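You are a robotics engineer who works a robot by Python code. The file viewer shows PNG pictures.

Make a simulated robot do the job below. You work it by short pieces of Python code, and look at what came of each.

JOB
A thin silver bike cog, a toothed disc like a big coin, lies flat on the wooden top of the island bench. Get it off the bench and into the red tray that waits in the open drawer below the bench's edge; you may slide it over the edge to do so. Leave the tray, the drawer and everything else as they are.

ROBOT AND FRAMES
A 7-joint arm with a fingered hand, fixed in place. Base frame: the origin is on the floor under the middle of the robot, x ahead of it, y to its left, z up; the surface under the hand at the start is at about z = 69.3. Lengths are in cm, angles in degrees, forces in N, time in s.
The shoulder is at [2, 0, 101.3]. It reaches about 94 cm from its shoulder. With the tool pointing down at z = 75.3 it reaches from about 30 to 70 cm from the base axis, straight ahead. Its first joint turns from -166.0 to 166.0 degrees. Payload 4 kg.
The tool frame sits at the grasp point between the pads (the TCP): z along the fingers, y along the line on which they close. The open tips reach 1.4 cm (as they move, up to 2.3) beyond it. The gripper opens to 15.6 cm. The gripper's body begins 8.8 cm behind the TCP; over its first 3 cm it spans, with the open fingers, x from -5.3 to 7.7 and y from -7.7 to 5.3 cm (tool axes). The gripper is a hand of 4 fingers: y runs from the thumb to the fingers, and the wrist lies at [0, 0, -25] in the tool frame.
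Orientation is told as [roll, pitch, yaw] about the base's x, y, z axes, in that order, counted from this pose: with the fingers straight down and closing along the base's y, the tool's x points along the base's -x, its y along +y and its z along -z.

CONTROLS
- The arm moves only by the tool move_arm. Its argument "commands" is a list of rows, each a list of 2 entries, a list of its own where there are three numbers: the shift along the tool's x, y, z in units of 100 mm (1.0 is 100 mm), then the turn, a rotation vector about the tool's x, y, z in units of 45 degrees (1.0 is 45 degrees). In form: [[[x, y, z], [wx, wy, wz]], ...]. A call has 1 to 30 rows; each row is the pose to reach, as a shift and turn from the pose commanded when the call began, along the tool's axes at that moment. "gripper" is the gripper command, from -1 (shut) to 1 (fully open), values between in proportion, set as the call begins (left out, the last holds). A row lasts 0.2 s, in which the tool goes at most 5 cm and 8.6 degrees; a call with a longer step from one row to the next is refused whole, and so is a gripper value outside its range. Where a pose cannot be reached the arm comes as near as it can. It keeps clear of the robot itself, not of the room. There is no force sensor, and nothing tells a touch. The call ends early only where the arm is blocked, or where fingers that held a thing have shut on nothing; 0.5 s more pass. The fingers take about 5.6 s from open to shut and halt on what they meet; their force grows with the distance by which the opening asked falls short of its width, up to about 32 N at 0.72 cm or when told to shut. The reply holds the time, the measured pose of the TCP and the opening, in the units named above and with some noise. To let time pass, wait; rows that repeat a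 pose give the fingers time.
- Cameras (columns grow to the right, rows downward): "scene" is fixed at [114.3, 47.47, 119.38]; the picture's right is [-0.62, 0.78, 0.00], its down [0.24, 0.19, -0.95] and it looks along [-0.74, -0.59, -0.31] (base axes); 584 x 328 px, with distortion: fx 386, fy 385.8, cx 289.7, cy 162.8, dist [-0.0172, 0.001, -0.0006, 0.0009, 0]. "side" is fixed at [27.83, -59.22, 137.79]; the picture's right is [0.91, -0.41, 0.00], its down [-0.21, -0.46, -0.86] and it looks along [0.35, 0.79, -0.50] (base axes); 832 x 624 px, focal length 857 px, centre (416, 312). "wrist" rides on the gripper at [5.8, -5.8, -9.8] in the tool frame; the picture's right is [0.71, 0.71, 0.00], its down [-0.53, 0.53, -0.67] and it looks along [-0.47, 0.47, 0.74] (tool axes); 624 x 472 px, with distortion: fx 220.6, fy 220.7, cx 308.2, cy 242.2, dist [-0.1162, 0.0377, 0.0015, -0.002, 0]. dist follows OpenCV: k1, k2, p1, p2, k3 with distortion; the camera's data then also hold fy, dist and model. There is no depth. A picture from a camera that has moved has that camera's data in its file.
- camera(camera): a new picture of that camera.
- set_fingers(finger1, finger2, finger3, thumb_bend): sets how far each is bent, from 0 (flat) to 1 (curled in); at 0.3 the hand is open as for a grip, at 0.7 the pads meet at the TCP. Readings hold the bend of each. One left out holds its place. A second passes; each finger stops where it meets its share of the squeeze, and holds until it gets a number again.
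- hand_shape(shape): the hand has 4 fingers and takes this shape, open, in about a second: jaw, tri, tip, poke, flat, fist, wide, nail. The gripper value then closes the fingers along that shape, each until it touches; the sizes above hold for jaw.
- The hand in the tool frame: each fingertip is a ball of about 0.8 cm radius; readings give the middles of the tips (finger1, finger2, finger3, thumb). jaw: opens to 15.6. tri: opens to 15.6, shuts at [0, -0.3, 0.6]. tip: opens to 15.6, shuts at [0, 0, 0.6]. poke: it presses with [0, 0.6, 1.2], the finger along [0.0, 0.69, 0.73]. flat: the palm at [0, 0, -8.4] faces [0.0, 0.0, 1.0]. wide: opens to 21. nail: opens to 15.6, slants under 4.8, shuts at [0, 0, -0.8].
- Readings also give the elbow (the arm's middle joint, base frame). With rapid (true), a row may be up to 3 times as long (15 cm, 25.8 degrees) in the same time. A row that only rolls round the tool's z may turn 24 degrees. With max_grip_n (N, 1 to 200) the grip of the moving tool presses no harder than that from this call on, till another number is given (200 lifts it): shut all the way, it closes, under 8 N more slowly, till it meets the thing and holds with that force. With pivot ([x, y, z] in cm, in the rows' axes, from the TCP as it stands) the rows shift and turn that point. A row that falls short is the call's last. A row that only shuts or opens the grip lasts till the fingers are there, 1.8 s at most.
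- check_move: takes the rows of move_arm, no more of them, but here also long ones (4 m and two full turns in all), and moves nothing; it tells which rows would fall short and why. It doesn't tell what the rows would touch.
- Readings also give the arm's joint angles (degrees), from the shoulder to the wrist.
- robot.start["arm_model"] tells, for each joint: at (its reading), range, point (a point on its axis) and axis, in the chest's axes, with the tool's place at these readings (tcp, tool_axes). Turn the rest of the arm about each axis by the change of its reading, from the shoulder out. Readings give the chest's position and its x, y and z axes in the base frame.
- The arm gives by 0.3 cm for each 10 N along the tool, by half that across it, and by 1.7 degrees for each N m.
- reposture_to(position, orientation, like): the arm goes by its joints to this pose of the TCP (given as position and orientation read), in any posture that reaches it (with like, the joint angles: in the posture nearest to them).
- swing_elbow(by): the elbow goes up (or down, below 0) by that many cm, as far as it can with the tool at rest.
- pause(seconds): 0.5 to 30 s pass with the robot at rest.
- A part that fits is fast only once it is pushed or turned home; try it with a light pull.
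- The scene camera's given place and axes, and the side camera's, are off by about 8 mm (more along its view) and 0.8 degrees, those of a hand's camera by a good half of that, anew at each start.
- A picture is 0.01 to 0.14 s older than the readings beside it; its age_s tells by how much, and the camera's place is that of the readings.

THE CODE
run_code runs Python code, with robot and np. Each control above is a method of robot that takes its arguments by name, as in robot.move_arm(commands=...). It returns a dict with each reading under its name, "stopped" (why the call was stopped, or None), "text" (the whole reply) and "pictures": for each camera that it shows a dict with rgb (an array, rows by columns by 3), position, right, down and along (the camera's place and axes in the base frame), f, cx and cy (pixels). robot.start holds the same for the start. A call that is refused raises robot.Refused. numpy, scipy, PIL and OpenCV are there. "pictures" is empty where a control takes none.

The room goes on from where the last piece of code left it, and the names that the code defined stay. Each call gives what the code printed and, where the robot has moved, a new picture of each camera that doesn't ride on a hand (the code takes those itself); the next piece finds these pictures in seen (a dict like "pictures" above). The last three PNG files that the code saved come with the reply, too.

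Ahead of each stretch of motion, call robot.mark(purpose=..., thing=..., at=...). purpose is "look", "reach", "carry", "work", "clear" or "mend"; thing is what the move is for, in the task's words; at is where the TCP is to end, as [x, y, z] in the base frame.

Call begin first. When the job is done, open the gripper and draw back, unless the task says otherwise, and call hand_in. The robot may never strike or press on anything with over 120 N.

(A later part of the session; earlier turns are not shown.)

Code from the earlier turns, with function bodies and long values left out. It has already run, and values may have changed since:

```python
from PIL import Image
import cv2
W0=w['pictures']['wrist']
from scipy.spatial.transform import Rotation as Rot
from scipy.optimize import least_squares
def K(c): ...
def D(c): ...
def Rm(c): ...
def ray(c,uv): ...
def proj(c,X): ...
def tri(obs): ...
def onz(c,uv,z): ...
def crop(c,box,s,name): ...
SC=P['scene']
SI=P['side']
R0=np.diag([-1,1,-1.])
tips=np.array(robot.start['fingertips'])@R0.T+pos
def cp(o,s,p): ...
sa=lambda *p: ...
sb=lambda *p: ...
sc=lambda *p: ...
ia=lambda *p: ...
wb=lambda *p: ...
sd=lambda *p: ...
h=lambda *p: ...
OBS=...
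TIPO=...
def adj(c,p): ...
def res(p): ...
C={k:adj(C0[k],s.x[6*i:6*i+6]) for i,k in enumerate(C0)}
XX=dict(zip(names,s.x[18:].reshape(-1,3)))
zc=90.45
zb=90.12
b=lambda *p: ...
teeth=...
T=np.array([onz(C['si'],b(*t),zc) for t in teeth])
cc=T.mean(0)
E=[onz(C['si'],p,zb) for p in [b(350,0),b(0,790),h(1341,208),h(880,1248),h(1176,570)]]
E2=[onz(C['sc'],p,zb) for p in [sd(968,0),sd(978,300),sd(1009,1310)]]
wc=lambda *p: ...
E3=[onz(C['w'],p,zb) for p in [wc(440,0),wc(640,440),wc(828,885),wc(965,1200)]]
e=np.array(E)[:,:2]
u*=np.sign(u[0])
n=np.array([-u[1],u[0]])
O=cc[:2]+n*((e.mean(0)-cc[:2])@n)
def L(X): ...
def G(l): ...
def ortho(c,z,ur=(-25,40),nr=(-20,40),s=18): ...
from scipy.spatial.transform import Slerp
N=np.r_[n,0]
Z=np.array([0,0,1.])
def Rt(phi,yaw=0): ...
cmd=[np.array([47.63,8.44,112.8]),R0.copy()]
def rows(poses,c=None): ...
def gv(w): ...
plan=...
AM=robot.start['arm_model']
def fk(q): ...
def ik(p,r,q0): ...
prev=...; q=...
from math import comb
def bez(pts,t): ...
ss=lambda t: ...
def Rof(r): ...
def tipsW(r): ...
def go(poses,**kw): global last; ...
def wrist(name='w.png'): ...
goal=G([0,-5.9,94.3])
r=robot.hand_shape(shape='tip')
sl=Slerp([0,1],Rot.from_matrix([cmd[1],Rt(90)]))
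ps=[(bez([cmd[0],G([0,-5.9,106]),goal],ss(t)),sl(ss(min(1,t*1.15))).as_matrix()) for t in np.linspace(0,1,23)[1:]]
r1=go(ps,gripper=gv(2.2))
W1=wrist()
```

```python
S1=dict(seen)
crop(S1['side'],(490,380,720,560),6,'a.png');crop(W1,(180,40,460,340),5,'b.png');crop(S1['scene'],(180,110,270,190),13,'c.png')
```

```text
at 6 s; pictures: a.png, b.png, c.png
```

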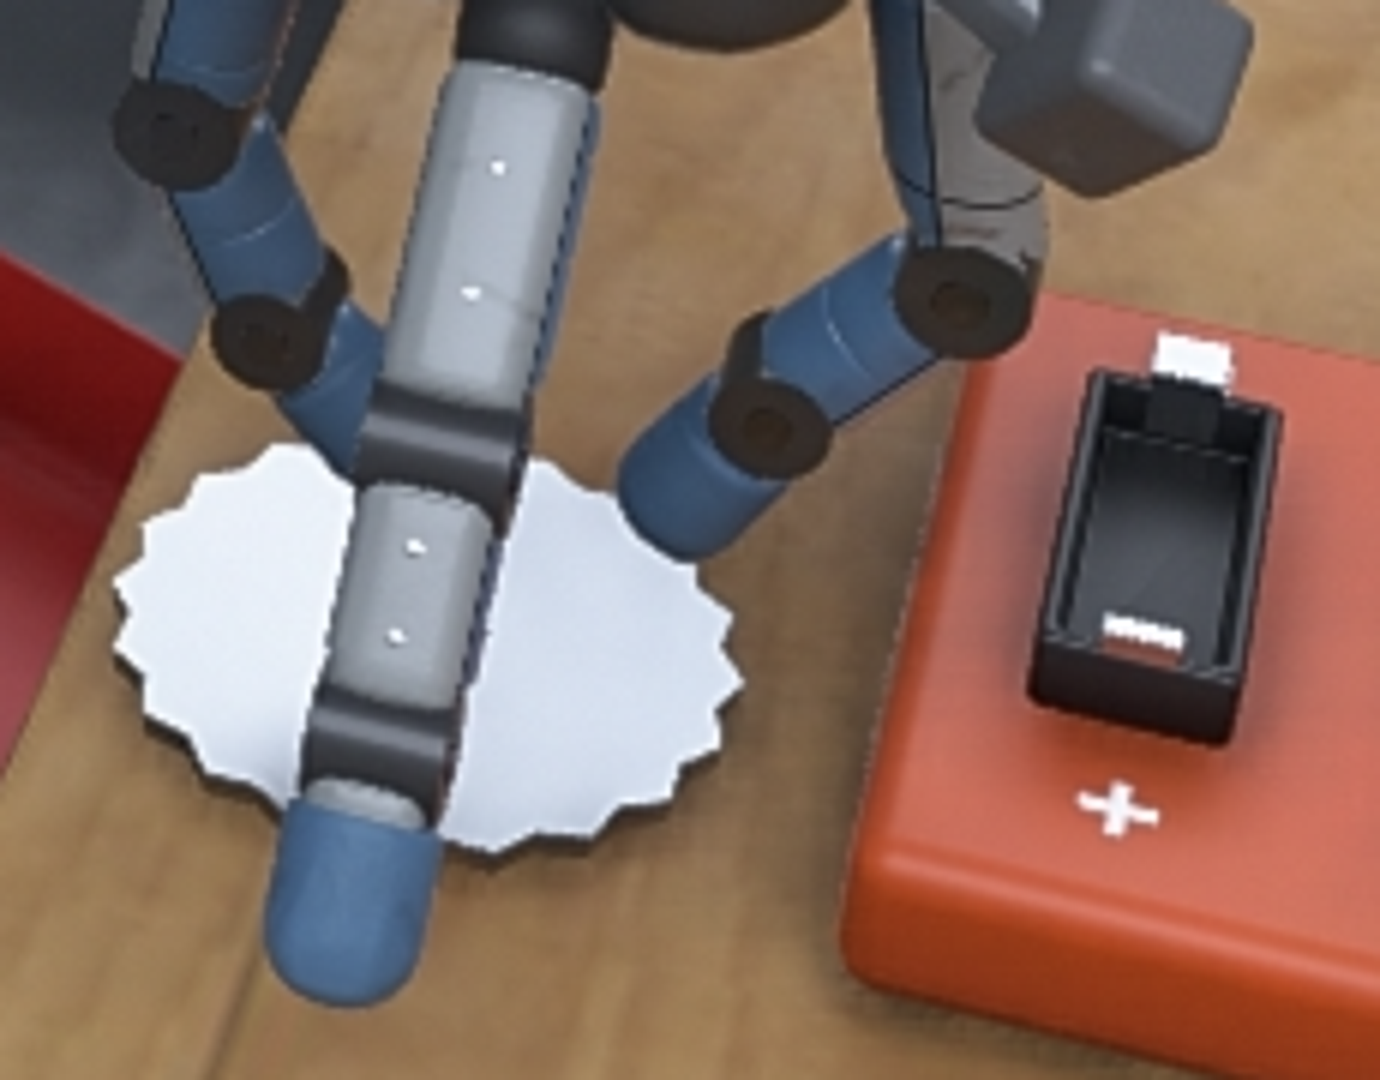

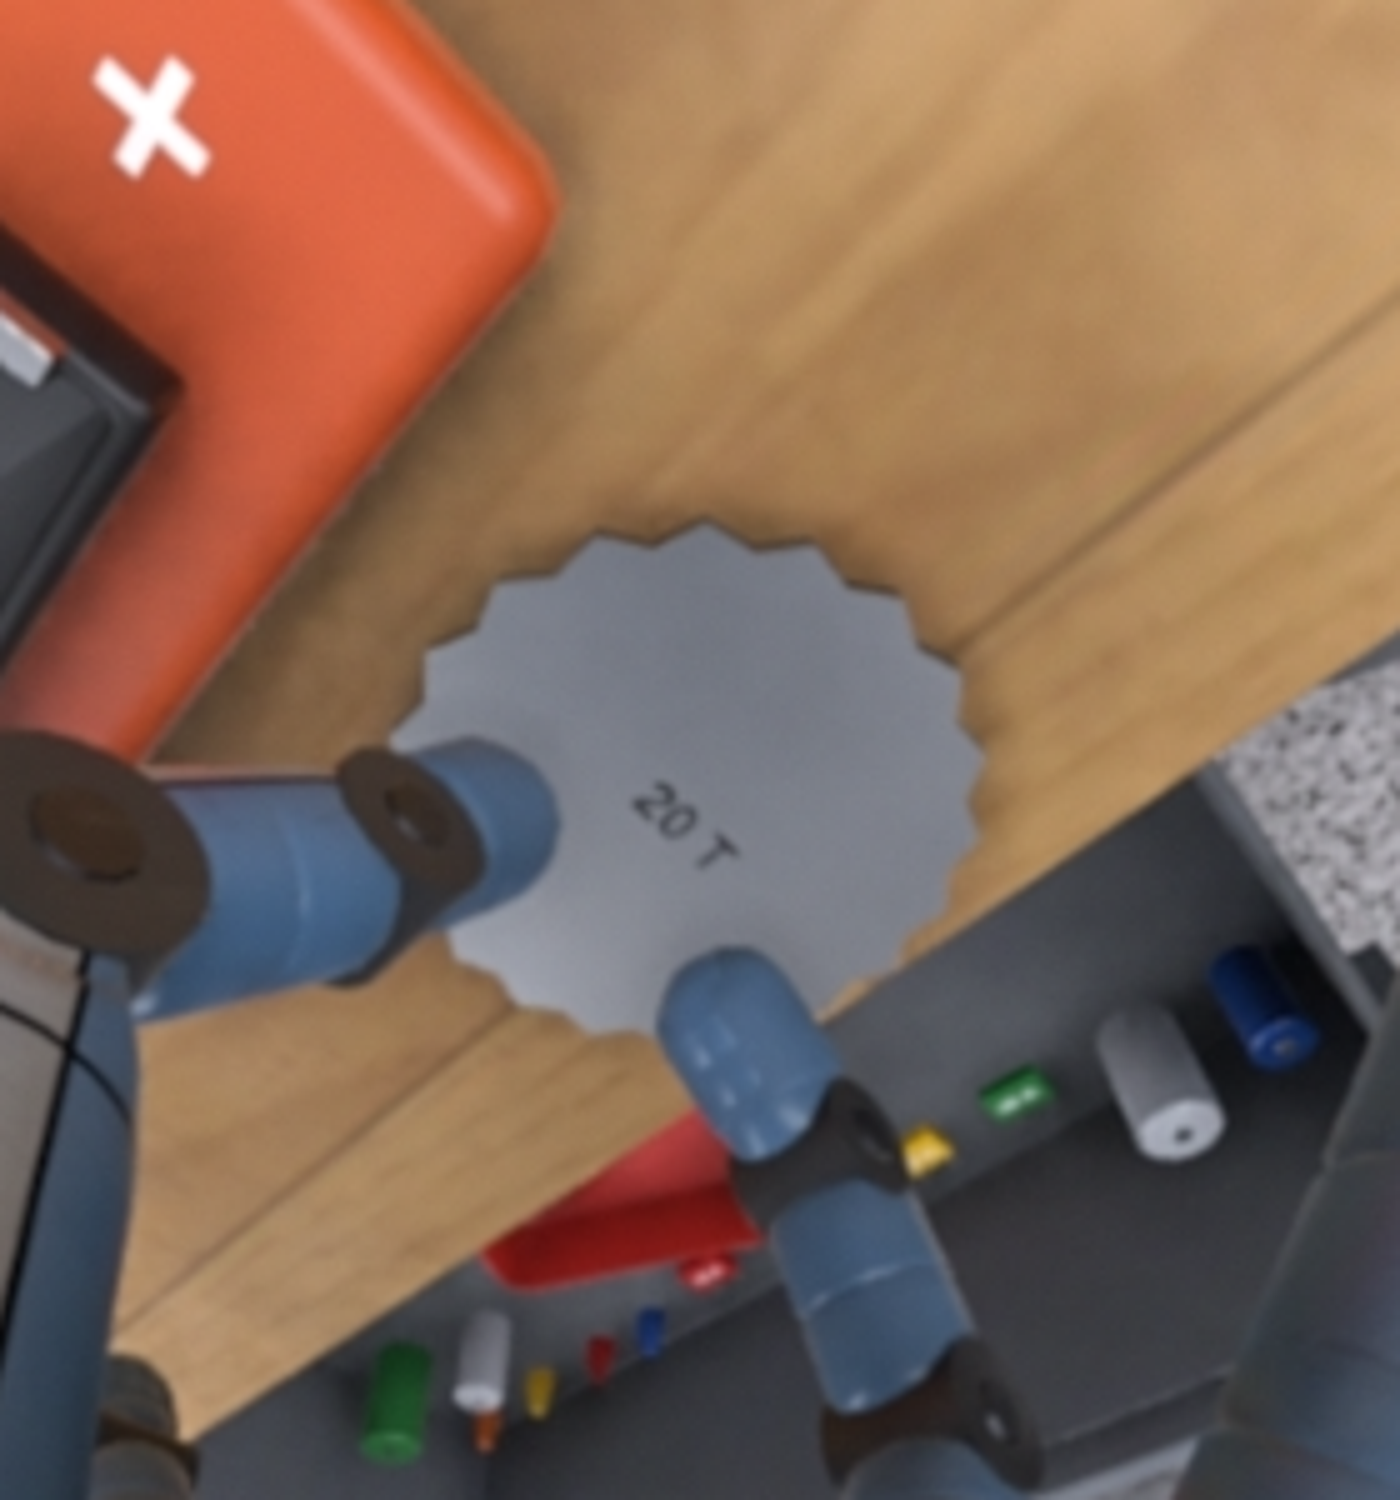

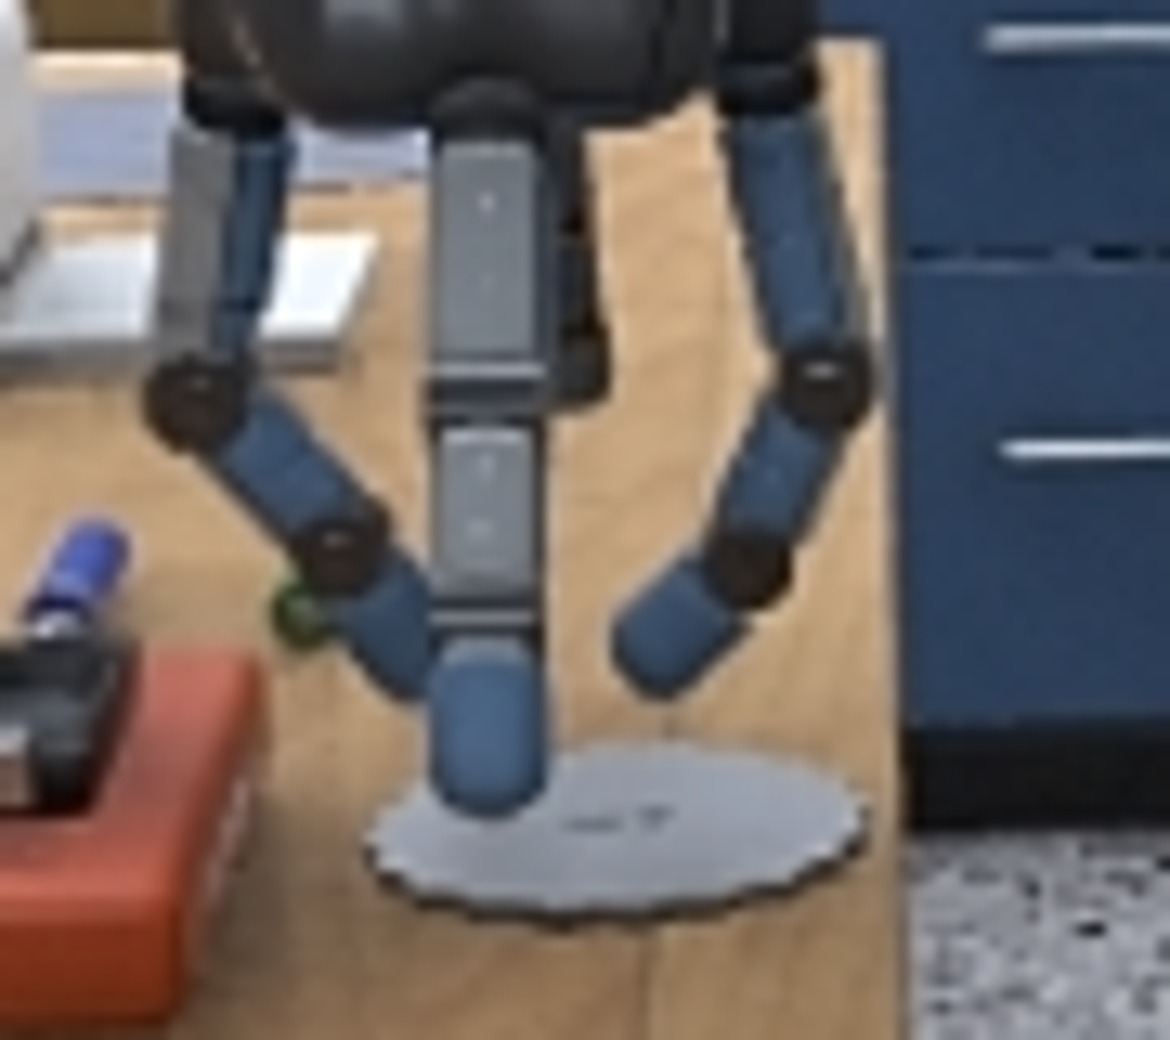

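```python
a1=lambda *p:cp((490,380),6,p); b1=lambda *p:cp((180,40),5,p); c1=lambda *p:cp((180,110),13,p)
OBS['cog']['w1']=b1(684,829);OBS['gf']['w1']=b1(1019,1099);OBS['rf']['w1']=b1(708,1275);OBS['wbat']['w1']=b1(1184,1135);OBS['bbat']['w1']=b1(1288,1047);OBS['wb2']['w1']=b1(478,1395);OBS['gb2']['w1']=b1(390,1448)
OBS['plus2']={'si':a1(1118,809),'w1':b1(152,118)}
for i,p in zip([7,8,9,10,11,12,13,14],[(424,657),(494,585),(596,535),(706,522),(815,544),(904,600),(962,676),(985,756)]):
    OBS['t%d'%i]={'si':b(*teeth[i]),'w1':b1(*p)}
for i in range(7,15): print(i,L(T[i]),L(onz(W1,OBS['t%d'%i]['w1'],zc)))
tips1=tipsW(r1)
TIPO1=[{'si':a1(347,928)},{'sc':c1(660,648),'w1':b1(730,1020)},{'sc':c1(488,762)},{'si':a1(680,497),'w1':b1(475,822)}]
def adjw(c,p):
    c=dict(c);M=Rm(c);c['position']=np.array(c['position'])+M.T@p[:3]
    c['right'],c['down'],c['along']=Rot.from_rotvec(np.radians(p[3:])).as_matrix()@M;return c
def cams(p): return {'sc':adj(SC,p[:6]),'si':adj(SI,p[6:12]),'w':adj(adjw(W0,p[12:18]),p[18:24]),'w1':adj(adjw(W1,p[12:18]),p[24:30])}
names=list(OBS);Cn=cams(np.zeros(30))
X0=np.array([tri([(Cn[k],v) for k,v in OBS[m].items()])[0] for m in names])
def res(p):
    C=cams(p);X=p[30:].reshape(-1,3);r=[]
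    for m,x in zip(names,X):
        for k,v in OBS[m].items(): r+=list((proj(C[k],x)[0]-v)/0.5)
    for t,o in list(zip(tips,TIPO))+list(zip(tips1,TIPO1)):
        for k,v in o.items(): r+=list((proj(C[k],t)[0]-v)/{'sc':0.7,'si':1.6,'w':2,'w1':2}[k])
    sg=np.array([.6]*6);s2=np.array([.07]*3+[.2]*3)
    r+=list(p[:6]/sg)+list(p[6:12]/sg)+list(p[12:18]/(sg*.55))+list(p[18:24]/s2)+list(p[24:30]/s2)
    for grp in (['gf','yf','bf','rf'],['plug1','plug2'],['cog']+['t%d'%i for i in range(7,15)]):
        z=[X[names.index(m)][2] for m in grp];r+=list((z-np.mean(z))/0.03)
    return np.array(r)
s=least_squares(res,np.r_[np.zeros(30),X0.ravel()],loss='soft_l1')
print(s.x[:30].reshape(-1,6));print(np.abs(s.fun).max(),s.cost)
C=cams(s.x);PW=s.x[12:18]
XX=dict(zip(names,s.x[30:].reshape(-1,3)))
for k in XX: print(k,L(XX[k]))
cov=np.linalg.inv(s.jac.T@s.jac);print(np.sqrt(np.diag(cov))[30:33])
zc=XX['cog'][2];zb=zc-.35
print([L(onz(C['w1'],b1(*p),zb)) for p in [(1400,632),(1200,768),(830,1022),(480,1250),(200,1430)]])
print([L(onz(C['si'],p,zb)) for p in [b(350,0),b(0,790)]])
T=np.array([onz(C['si'],b(*t),zc) for t in teeth]);print(L(T.mean(0)),np.linalg.norm(T-T.mean(0),axis=1).mean())
print('holder',L(tri([(C['si'],a1(1038,648)),(C['w1'],b1(155,412))])[0]))
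```

```text
7 [-0.9  -8.9  90.45] [ 0.61 -9.4  90.45]
8 [-2.13 -8.44 90.45] [-0.77 -9.37 90.45]
9 [-3.15 -7.6  90.45] [-2.12 -8.89 90.45]
10 [-3.88 -6.48 90.45] [-3.18 -8.06 90.45]
11 [-4.23 -5.2  90.45] [-3.95 -6.93 90.45]
12 [-4.24 -3.88 90.45] [-4.31 -5.58 90.45]
13 [-3.77 -2.6  90.45] [-4.24 -4.2  90.45]
14 [-2.98 -1.57 90.45] [-3.78 -2.97 90.45]
[[ 0.59 -0.08 -0.24 -0.05 -0.35  0.25]
 [ 0.62 -0.13  0.42  0.38 -0.02  0.65]
 [ 0.81  0.21  0.36 -0.27  0.71  0.12]
 [ 0.03 -0.04 -0.05  0.02 -0.04  0.19]
 [-0.1   0.02  0.04 -0.15 -0.11 -0.41]]
19.52792154621602 222.6103191972627
cog [ 0.03 -4.92 90.29]
gf [ 7.72 25.59 69.94]
yf [13.3  25.64 69.94]
bf [20.52 26.21 69.94]
rf [26.7  25.5  69.95]
wbat [ 2.   26.55 75.26]
bbat [-2.99 26.31 74.21]
wb2 [39.69 20.92 74.  ]
gb2 [45.97 19.78 75.21]
plus [  6.6  -14.51  92.66]
plug1 [ 24.3  -12.8   91.23]
plug2 [ 43.3  -12.82  91.23]
lcd [  3.24 -19.27  92.79]
dcorner [-6.07 29.91 82.99]
plus2 [ -3.01 -13.78  92.61]
t7 [ 0.36 -8.8  90.16]
t8 [-0.98 -8.67 90.15]
t9 [-2.37 -8.12 90.14]
t10 [-3.43 -7.27 90.14]
t11 [-4.1  -6.06 90.17]
t12 [-4.18 -4.36 90.17]
t13 [-4.23 -3.13 90.17]
t14 [-3.93 -2.19 90.18]
[0.15 0.14 0.13]
[array([-9.21,  0.39, 89.94]), array([-6.11,  0.35, 89.94]), array([ 0.95,  0.34, 89.94]), array([10.38,  0.15, 89.94]), array([22.43, -0.07, 89.94])]
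[array([ 8.32, -0.33, 89.94]), array([-7.24, -0.37, 89.94])]
[ 0.05 -5.07 90.29] 4.346103648178643
holder [ -1.17 -12.77  93.4 ]
at 6 s; pictures: none, as the robot has not moved
```

```python
for i in range(7,15): OBS['t%d'%i]['si']=b(*teeth[i-1])
X0=np.array([tri([(Cn[k],v) for k,v in OBS[m].items()])[0] for m in names])
s=least_squares(res,np.r_[np.zeros(30),X0.ravel()],loss='soft_l1')
print(s.x[:30].reshape(-1,6));print(np.abs(s.fun).max(),s.cost)
C=cams(s.x);PW=s.x[12:18]
XX=dict(zip(names,s.x[30:].reshape(-1,3)))
for k in XX: print(k,L(XX[k]))
zc=XX['cog'][2];zb=zc-.35
print([L(onz(C['w1'],b1(*p),zb)) for p in [(1400,632),(1200,768),(830,1022),(480,1250),(200,1430)]])
print([L(onz(C['si'],p,zb)) for p in [b(350,0),b(0,790)]])
T=np.array([onz(C['si'],b(*t),zc) for t in teeth]);print(L(T.mean(0)),np.linalg.norm(T-T.mean(0),axis=1).mean())
print('holder',L(tri([(C['si'],a1(1038,648)),(C['w1'],b1(155,412))])[0]))
```

```text
[[ 0.32 -0.46 -0.49 -0.07 -0.16  0.14]
 [ 0.33  0.46  0.2   0.4  -0.01  0.36]
 [ 0.53  0.02  0.28 -0.04  0.47 -0.02]
 [-0.01  0.01 -0.   -0.01  0.03  0.02]
 [ 0.    0.01 -0.    0.01 -0.1  -0.1 ]]
1.8867112956625323 17.852253440714144
cog [-0.14 -4.8  90.51]
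gf [ 7.67 25.6  70.25]
yf [13.21 25.64 70.25]
bf [20.4  26.19 70.24]
rf [26.55 25.46 70.26]
wbat [ 1.97 26.55 75.54]
bbat [-3.04 26.31 74.37]
wb2 [39.46 20.86 74.25]
gb2 [45.61 19.69 75.52]
plus [  6.37 -14.33  92.7 ]
plug1 [ 24.11 -12.58  91.27]
plug2 [ 43.02 -12.68  91.26]
lcd [  3.12 -18.91  92.83]
dcorner [-6.08 29.88 83.31]
plus2 [ -2.91 -14.01  92.71]
t7 [ 0.37 -9.05 90.5 ]
t8 [-0.99 -8.99 90.49]
t9 [-2.31 -8.52 90.5 ]
t10 [-3.34 -7.69 90.51]
t11 [-4.09 -6.57 90.51]
t12 [-4.44 -5.27 90.51]
t13 [-4.38 -3.93 90.5 ]
t14 [-3.91 -2.69 90.49]
[array([-9.08, -0.13, 90.16]), array([-6.03, -0.15, 90.16]), array([ 0.92, -0.1 , 90.16]), array([10.19, -0.22, 90.16]), array([22.08, -0.35, 90.16])]
[array([ 8.04, -0.13, 90.16]), array([-7.38, -0.09, 90.16])]
[-0.18 -4.79 90.51] 4.306990846744146
holder [ -1.24 -12.7   93.57]
at 6 s; pictures: none, as the robot has not moved
```

```python
def line(goal,R,k,ease=ss):
    sl=Slerp([0,1],Rot.from_matrix([cmd[1],R]))
    return [(cmd[0]+(goal-cmd[0])*ease(t),sl(ease(t)).as_matrix()) for t in np.linspace(0,1,k+1)[1:]]
def mark(p,l,thing='bike cog'): robot.mark(purpose=p,thing=thing,at=[round(float(x),1) for x in G(l)])
mark('reach',[-0.1,-5.6,91.6])
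r2=go(line(G([-0.1,-5.6,91.58]),Rt(90),5,lambda t:1-(1-t)**2))
W2=wrist()
```

```text
clock: 6.8
position: [61.48, -14.49, 91.91]
orientation: [0.2, 0.0, 45.3]
width: 2.18
shape: tip
bend: [0.02, 0.65, 0.02, 0.64]
fingertips: [[11.36, -0.05, -1.07], [-0.01, 1.84, 0.55], [-11.4, 0.03, -1.1], [-0.05, -1.85, 0.66]]
joint angles: [-134.1, -63.7, -105.4, 61.2, 120.3, -90.4, 56.5]
elbow: [25.49, -18.75, 115.03]
joints allow a turn about the tool's z of: [120.0, -230.0]
chest position: [-0.02, 0.11, 101.37]
chest axes: [[1.0, 0.0, 0.0001], [0.0, 1.0, 0.0], [-0.0001, 0.0, 1.0]]
stopped None cmd [-0.1  -5.6  91.58] meas [-0.06 -5.69 91.91] rot err [-0.2 -0.   0.1]
tips [array([-11.42,  -5.73,  92.98]), array([-0.04, -3.85, 91.37]), array([11.34, -5.69, 93.01]), array([-0.01, -7.54, 91.24])]
at 7 s; pictures: scene, side, w.png
```

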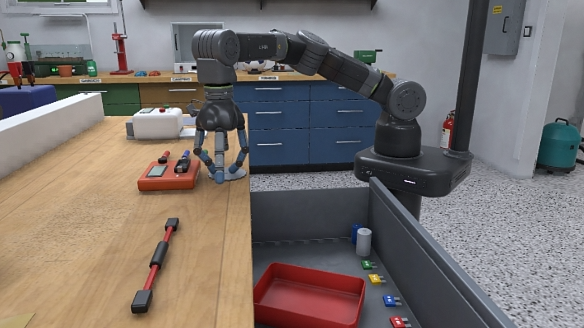

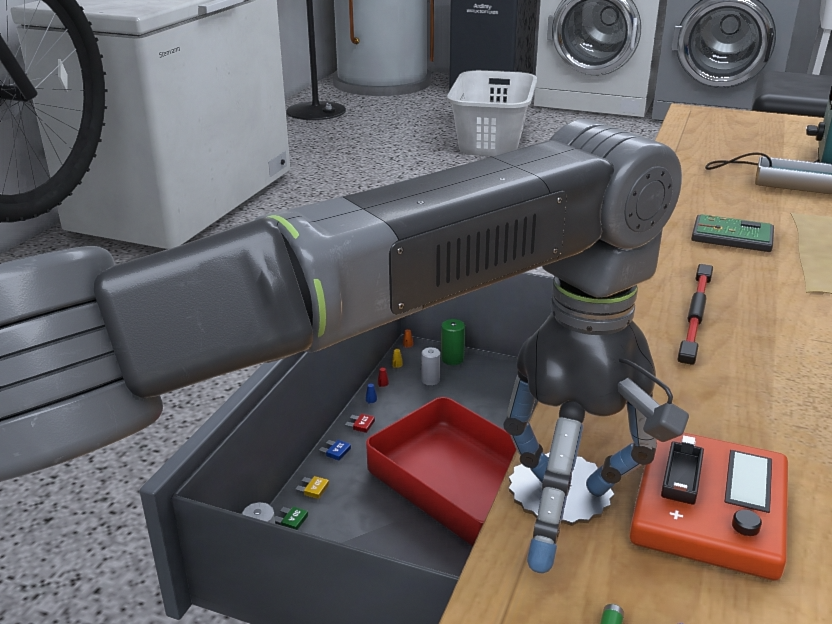

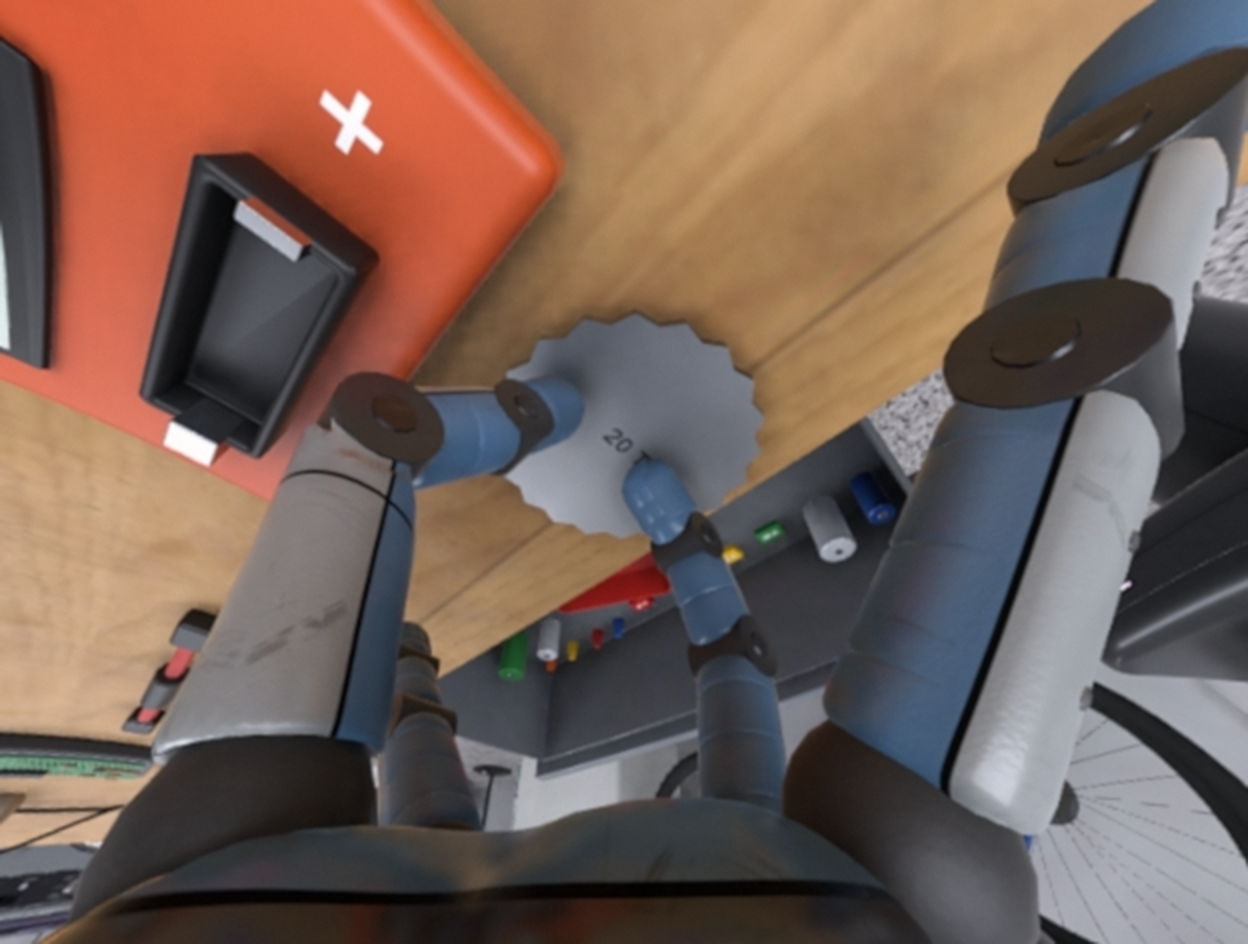

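```python
mark('work',[-0.1,-2.05,91.6])
r3=go(line(G([-0.1,-2.05,91.6]),Rt(90),8))
W3=wrist()
```

```text
clock: 8.8
position: [59.03, -11.96, 91.93]
orientation: [-0.3, -0.1, 45.2]
width: 2.11
shape: tip
bend: [0.02, 0.65, 0.02, 0.65]
fingertips: [[11.36, -0.05, -1.07], [-0.02, 1.82, 0.61], [-11.4, 0.03, -1.1], [-0.05, -1.85, 0.66]]
joint angles: [-129.4, -60.9, -102.9, 72.3, 121.3, -87.6, 62.5]
elbow: [23.16, -19.88, 116.76]
joints allow a turn about the tool's z of: [120.0, -240.0]
chest position: [-0.02, 0.11, 101.37]
chest axes: [[1.0, 0.0, 0.0001], [0.0, 1.0, 0.0], [-0.0001, 0.0, 1.0]]
stopped None cmd [-0.1  -2.05 91.6 ] meas [ 0.02 -2.17 91.93] rot err [ 0.3 -0.1  0.2]
tips [array([-11.34,  -2.18,  92.98]), array([ 0.05, -0.36, 91.31]), array([11.42, -2.18, 93.05]), array([ 0.07, -4.03, 91.28])]
at 9 s; pictures: scene, side, w.png
```

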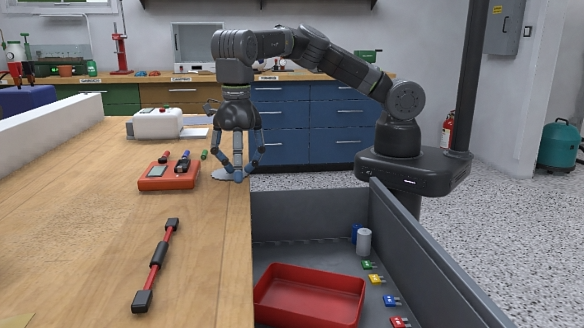

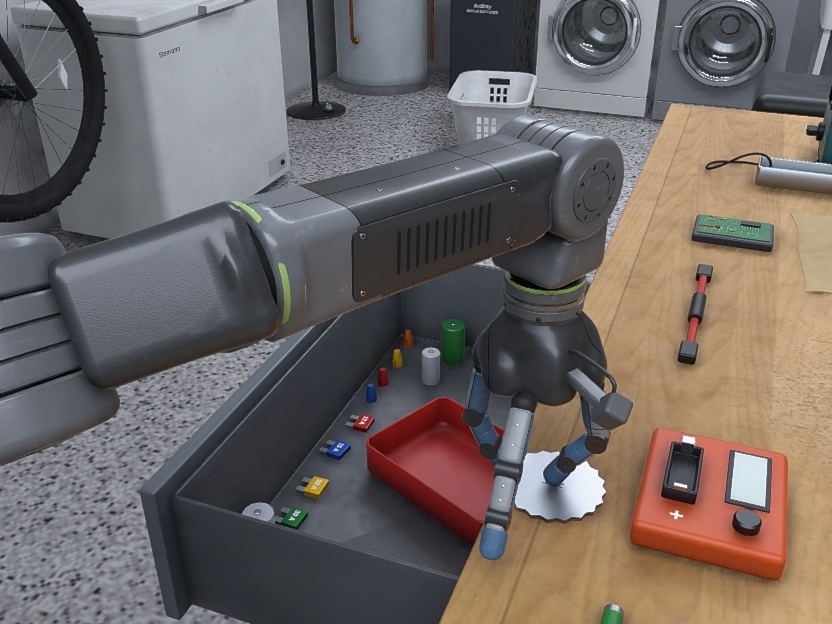

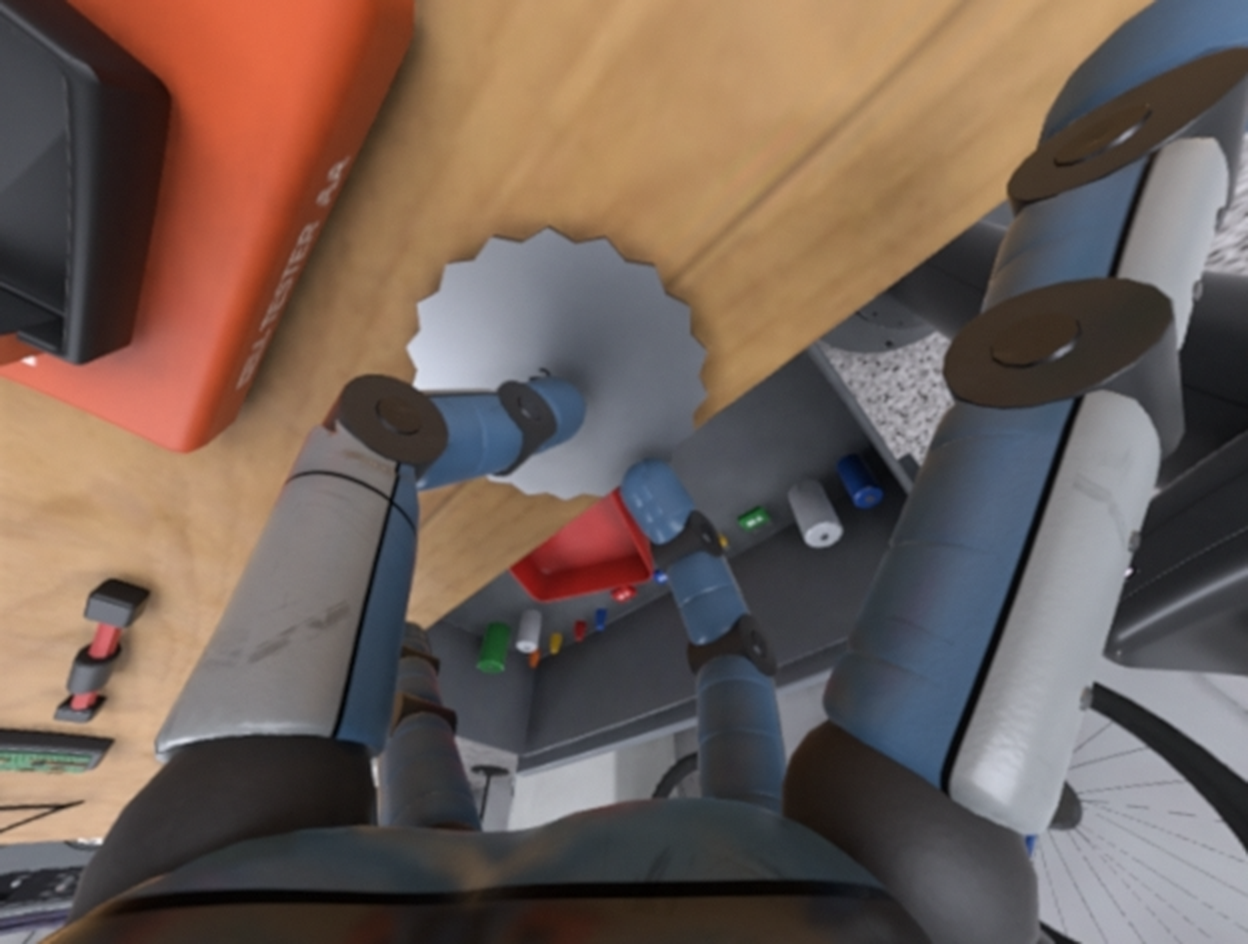

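```python
S3=dict(seen)
for r in (r1,r2,r3):
    a,R,_=fk(np.array(r['joint angles']));print(L(a),L(r['position']),Rot.from_matrix(Rt(90).T@R).as_rotvec(degrees=True))
def wortho(w,z,name,ur=(-8,8),nr=(-12,6),s=60):
    im=ortho(adjw(w,PW) if w['f']<300 else w,z,ur,nr,s).copy()
    for k in range(ur[0],ur[1]): cv2.line(im,((k-ur[0])*s,0),((k-ur[0])*s,im.shape[0]),(0,255,0) if k==0 else (90,130,90),1)
    for k in range(nr[0],nr[1]): cv2.line(im,(0,(nr[1]-k)*s),(im.shape[1],(nr[1]-k)*s),(0,255,0) if k==0 else (90,130,90),1)
    if name: Image.fromarray(im).save(name)
    return im
def sidec(S): c=dict(C['si']);c['rgb']=S['side']['rgb'];return c
Image.fromarray(np.hstack([wortho(W2,zc,None,s=50),wortho(W3,zc,None,s=50)])).save('a.png')
Image.fromarray(np.hstack([wortho(C['si'],zc,None,s=50),wortho(sidec(S3),zc,None,s=50)])).save('b.png')
crop(S3['side'],(450,390,630,550),7,'c.png')
```

```text
[ 0.08 -5.87 94.24] [-0.1  -5.97 94.43] [-0.2   0.08  0.11]
[-0.06 -5.68 91.86] [-0.06 -5.69 91.91] [-0.15  0.04  0.15]
[-0.03 -2.15 91.94] [ 0.02 -2.17 91.93] [ 0.32 -0.09  0.18]
at 9 s; pictures: a.png, b.png, c.png
```

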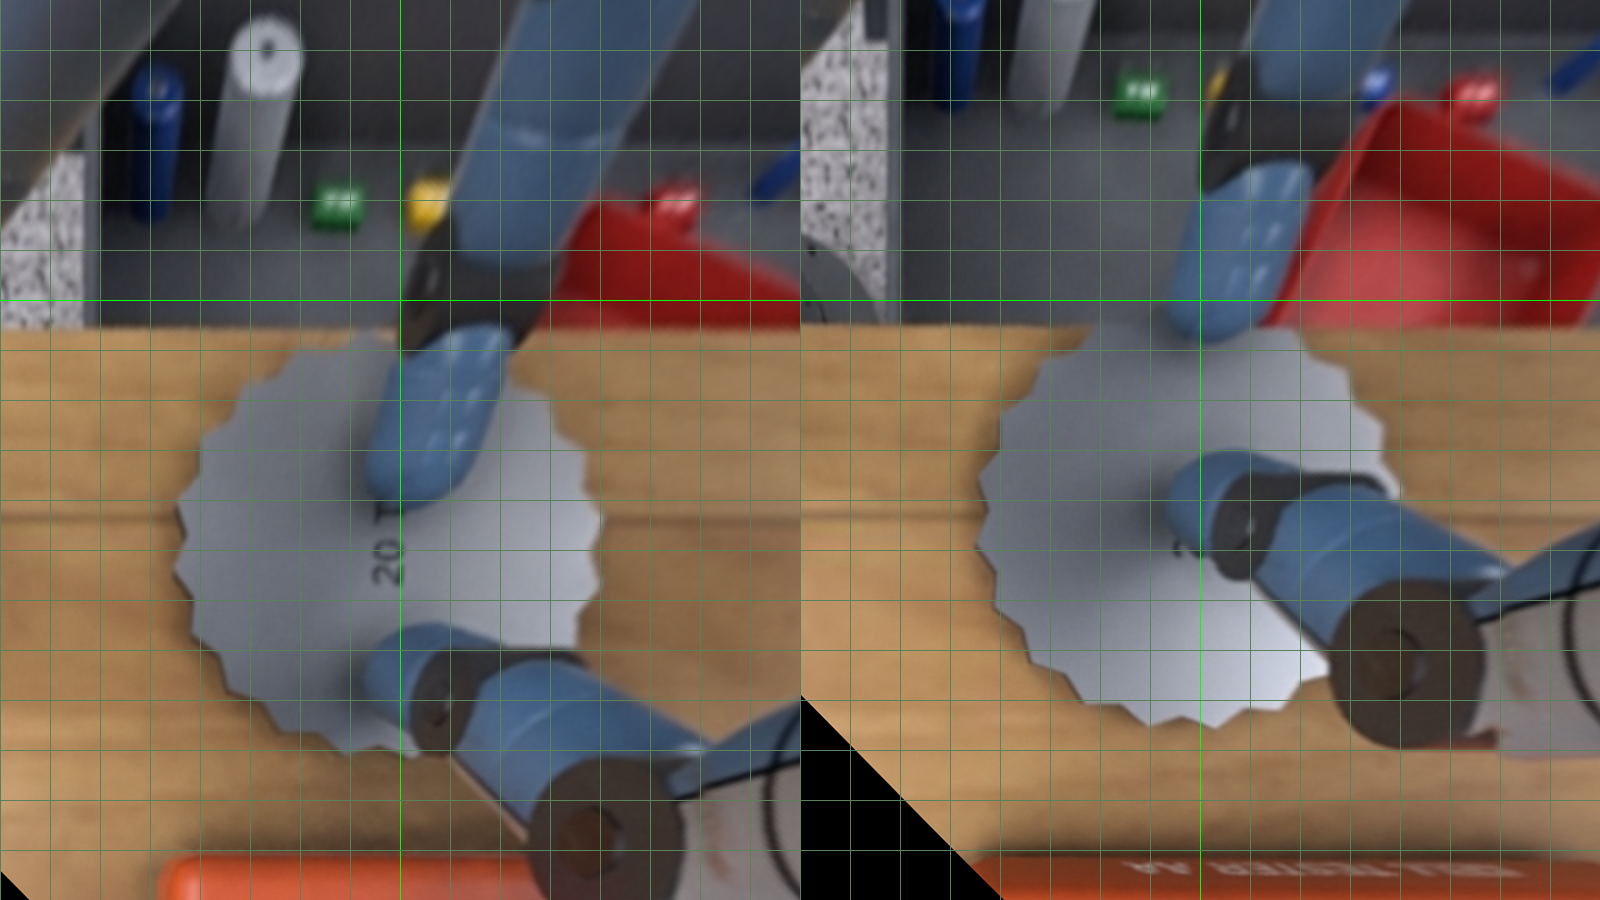

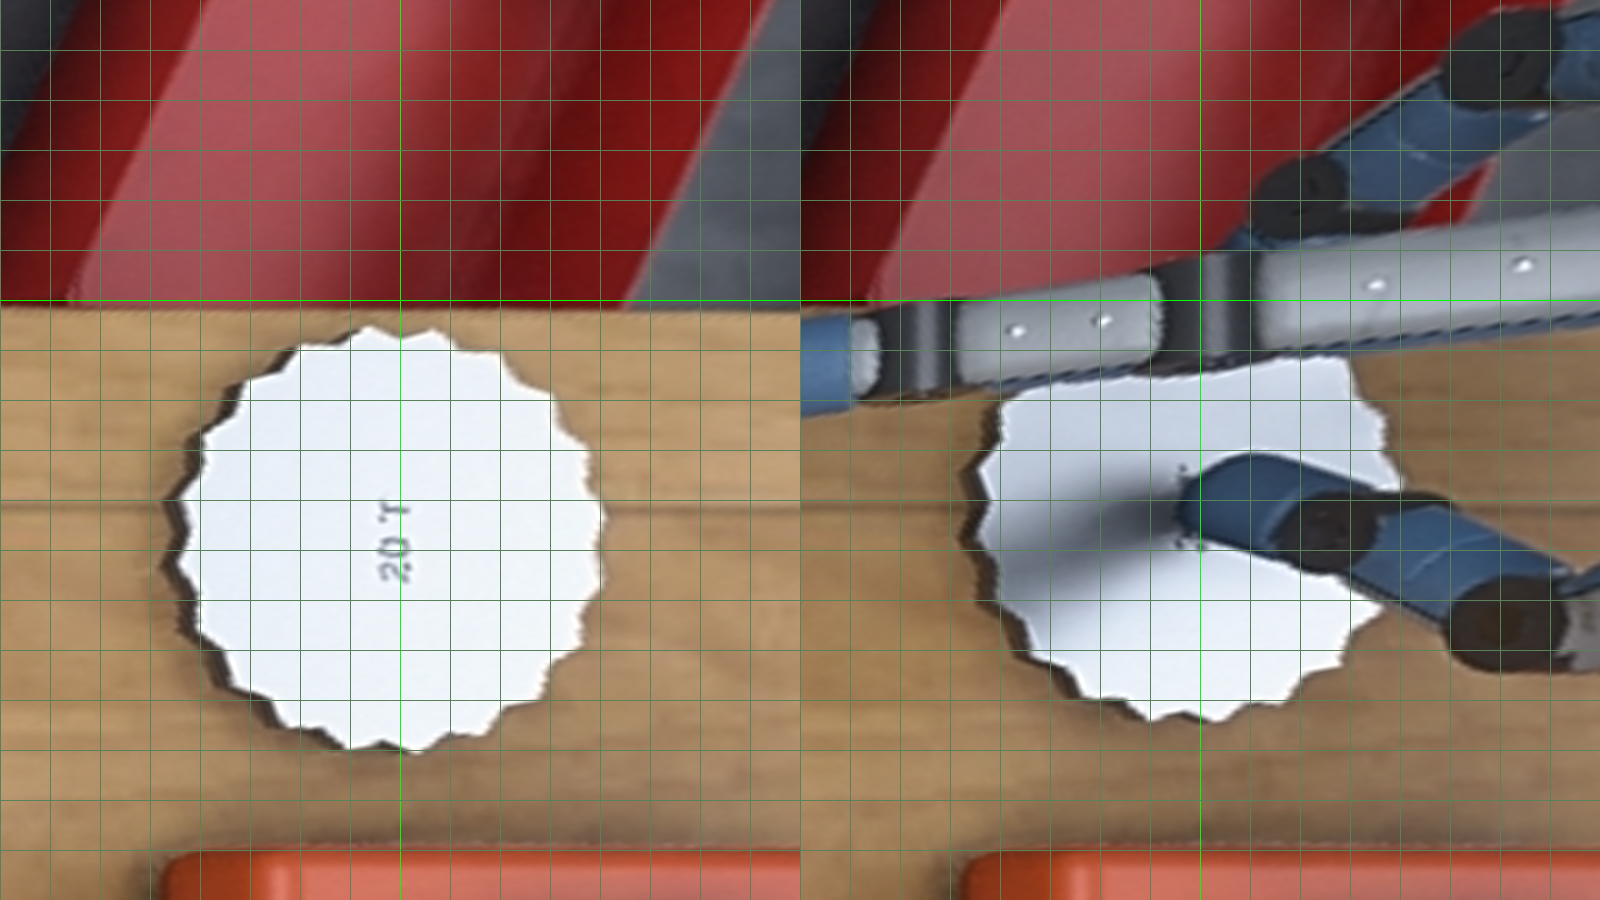

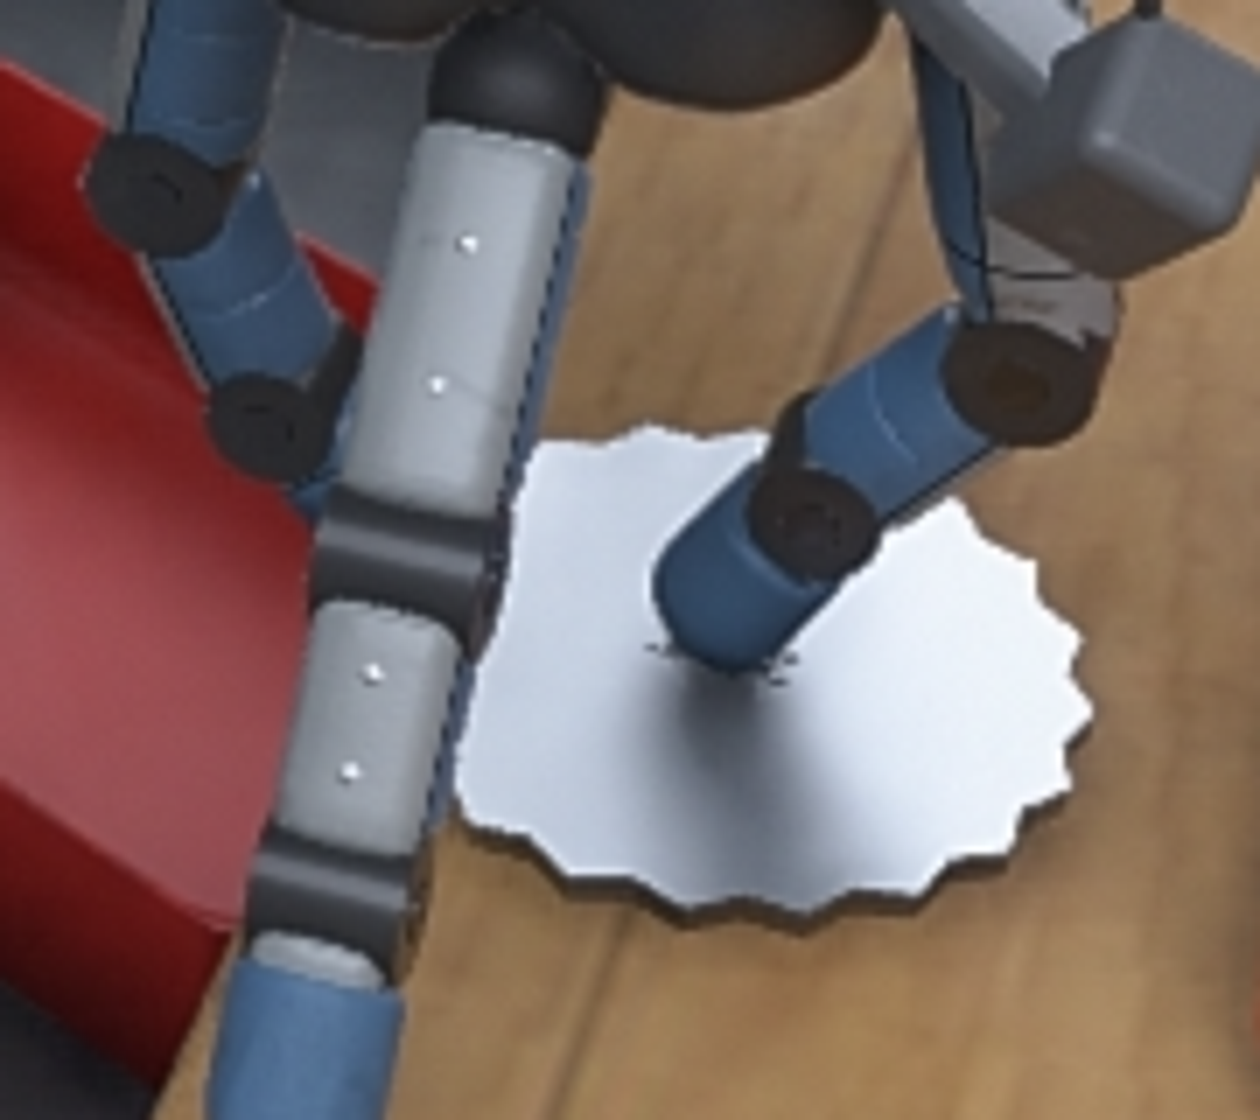

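```python
Rp=Rt(78)
goal=G([-0.2,-9.5,92.3])-Rp@np.array([0,-5.8,1.3]);print(L(goal))
mark('mend',L(goal))
sl=Slerp([0,1],Rot.from_matrix([cmd[1],Rp]));p0=cmd[0].copy()
ps=[]
for t in np.linspace(0,1,15)[1:]:
    e=ss(max(0,(t-.1)/.9));p=p0+(goal-p0)*e
    up=93.9
    p[2]=p0[2]+(up-p0[2])*(1-(1-min(1,t/.3))**2) if t<.3 else up+(goal[2]-up)*ss((t-.3)/.7)**1.5
    ps.append((p,sl(ss(max(0,(t-.25)/.75))).as_matrix()))
# clearance of finger2 over cog's front rim, for fast and slow opening
for rate in (2.0,2.8):
    print([tuple(L(p+R@np.array([0,min(10,2.2+rate*.2*(i+1))/2+.8,1.4]))[1:].round(1).tolist()) for i,(p,R) in enumerate(ps)])
r4=go(ps,gripper=gv(10))
W4=wrist()
```

```text
[-0.2  -3.56 92.37]
[(0.1, 91.2), (0.2, 91.9), (0.4, 92.3), (0.5, 92.5), (0.5, 92.5), (0.6, 92.4), (0.5, 92.2), (0.5, 91.9), (0.5, 91.6), (0.5, 91.2), (0.5, 90.8), (0.5, 90.4), (0.6, 90.1), (0.7, 90.0)]
[(0.1, 91.2), (0.4, 91.9), (0.6, 92.3), (0.8, 92.5), (0.9, 92.5), (1.0, 92.4), (1.1, 92.2), (1.2, 91.9), (1.2, 91.5), (1.3, 91.1), (1.3, 90.6), (1.4, 90.2), (1.6, 89.9), (1.8, 89.8)]
clock: 11.9
position: [59.9, -13.15, 92.51]
orientation: [-11.9, 0.0, 45.3]
width: 10.04
shape: tip
bend: [0.02, 0.45, 0.02, 0.45]
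fingertips: [[11.36, -0.05, -1.07], [-0.03, 5.8, 0.74], [-11.4, 0.03, -1.1], [-0.01, -5.79, 0.53]]
joint angles: [-126.4, -55.7, -104.0, 81.3, 115.2, -78.8, 67.7]
elbow: [21.26, -19.83, 119.25]
joints allow a turn about the tool's z of: [110.0, -240.0]
chest position: [-0.01, 0.11, 101.37]
chest axes: [[1.0, 0.0, 0.0], [0.0, 1.0, 0.0], [0.0, 0.0, 1.0]]
stopped None cmd [-0.2  -3.56 92.37] meas [-0.21 -3.63 92.51] rot err [-0.1   0.02  0.1 ]
tips [array([-11.57,  -3.44,  93.57]), array([-0.17,  1.9 , 90.59]), array([11.19, -3.39, 93.58]), array([-0.21, -9.4 , 93.19])]
at 12 s; pictures: scene, side, w.png
```

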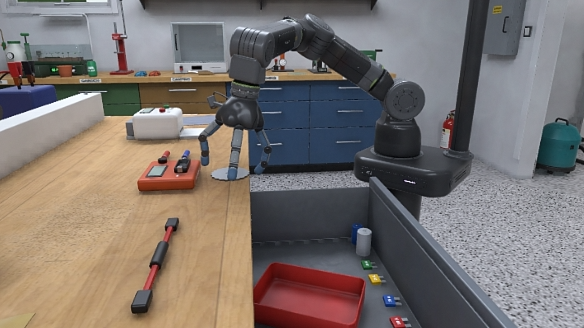

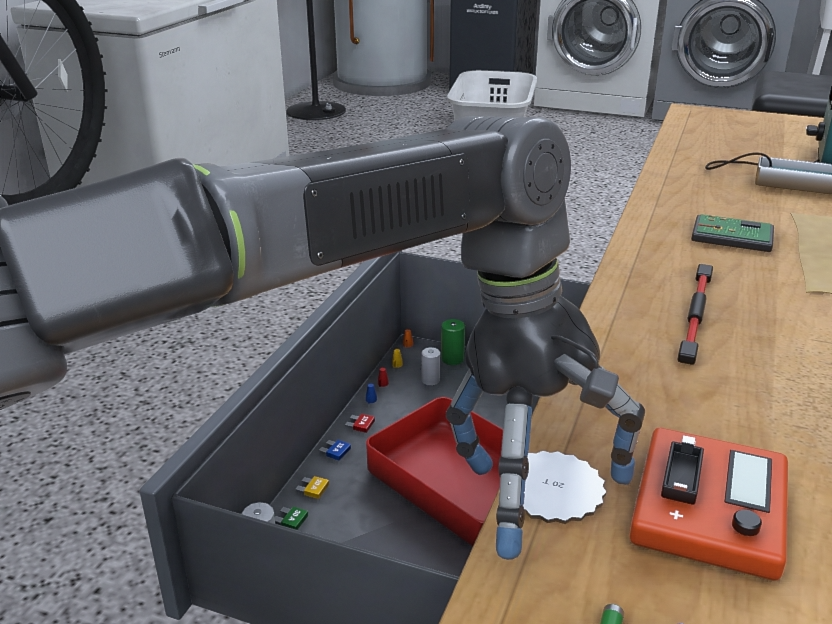

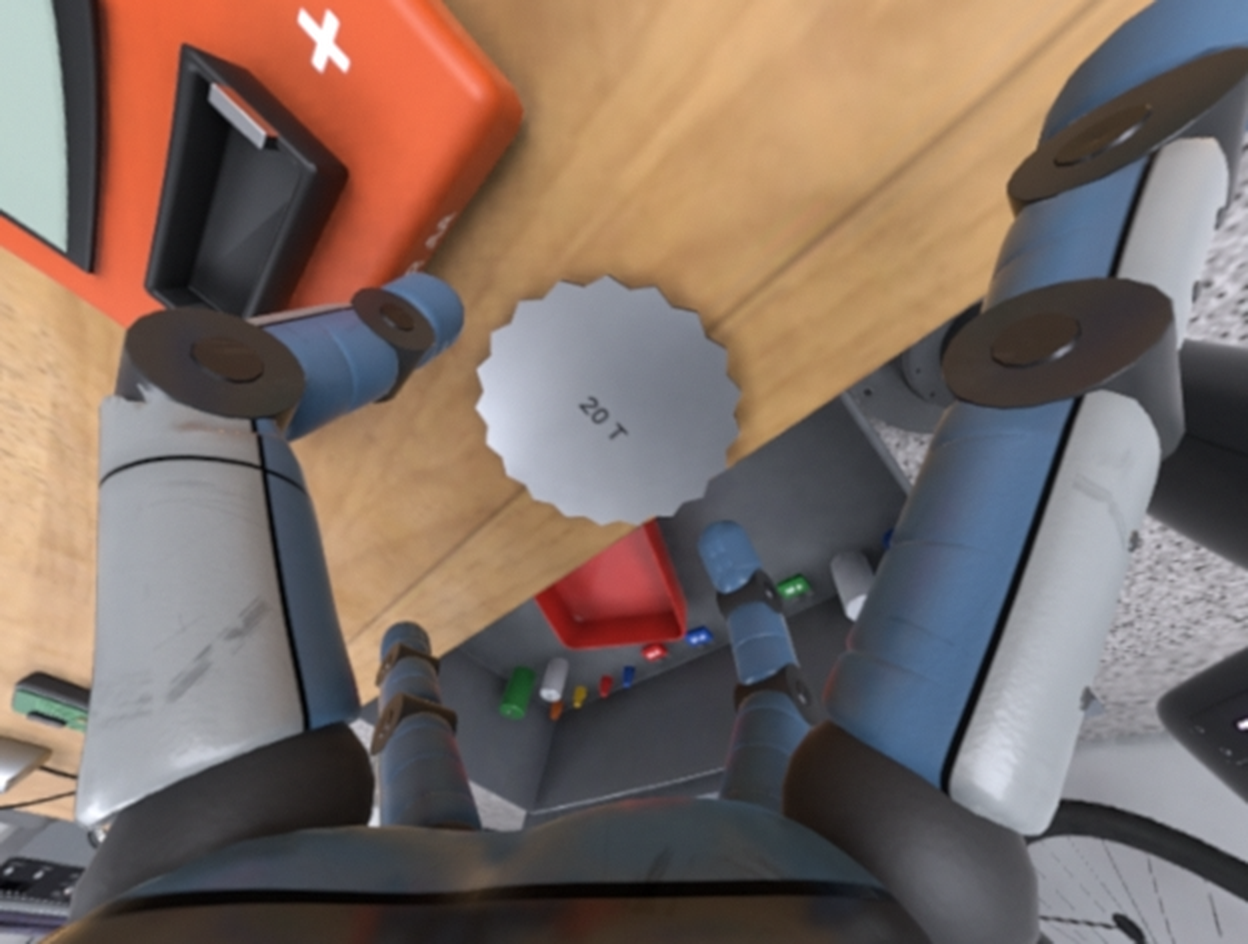

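```python
S4=dict(seen)
Image.fromarray(np.hstack([wortho(W4,zc,None,s=50),wortho(sidec(S4),zc,None,s=50)])).save('a.png')
crop(S4['scene'],(170,110,290,200),11,'c.png')
print(proj(C['sc'],tipsW(r4)[3])[0], (proj(C['sc'],tipsW(r4)[3])[0]-[170,110])*11)
```

```text
[205.23 162.33] [387.56 575.61]
at 12 s; pictures: a.png, c.png
```

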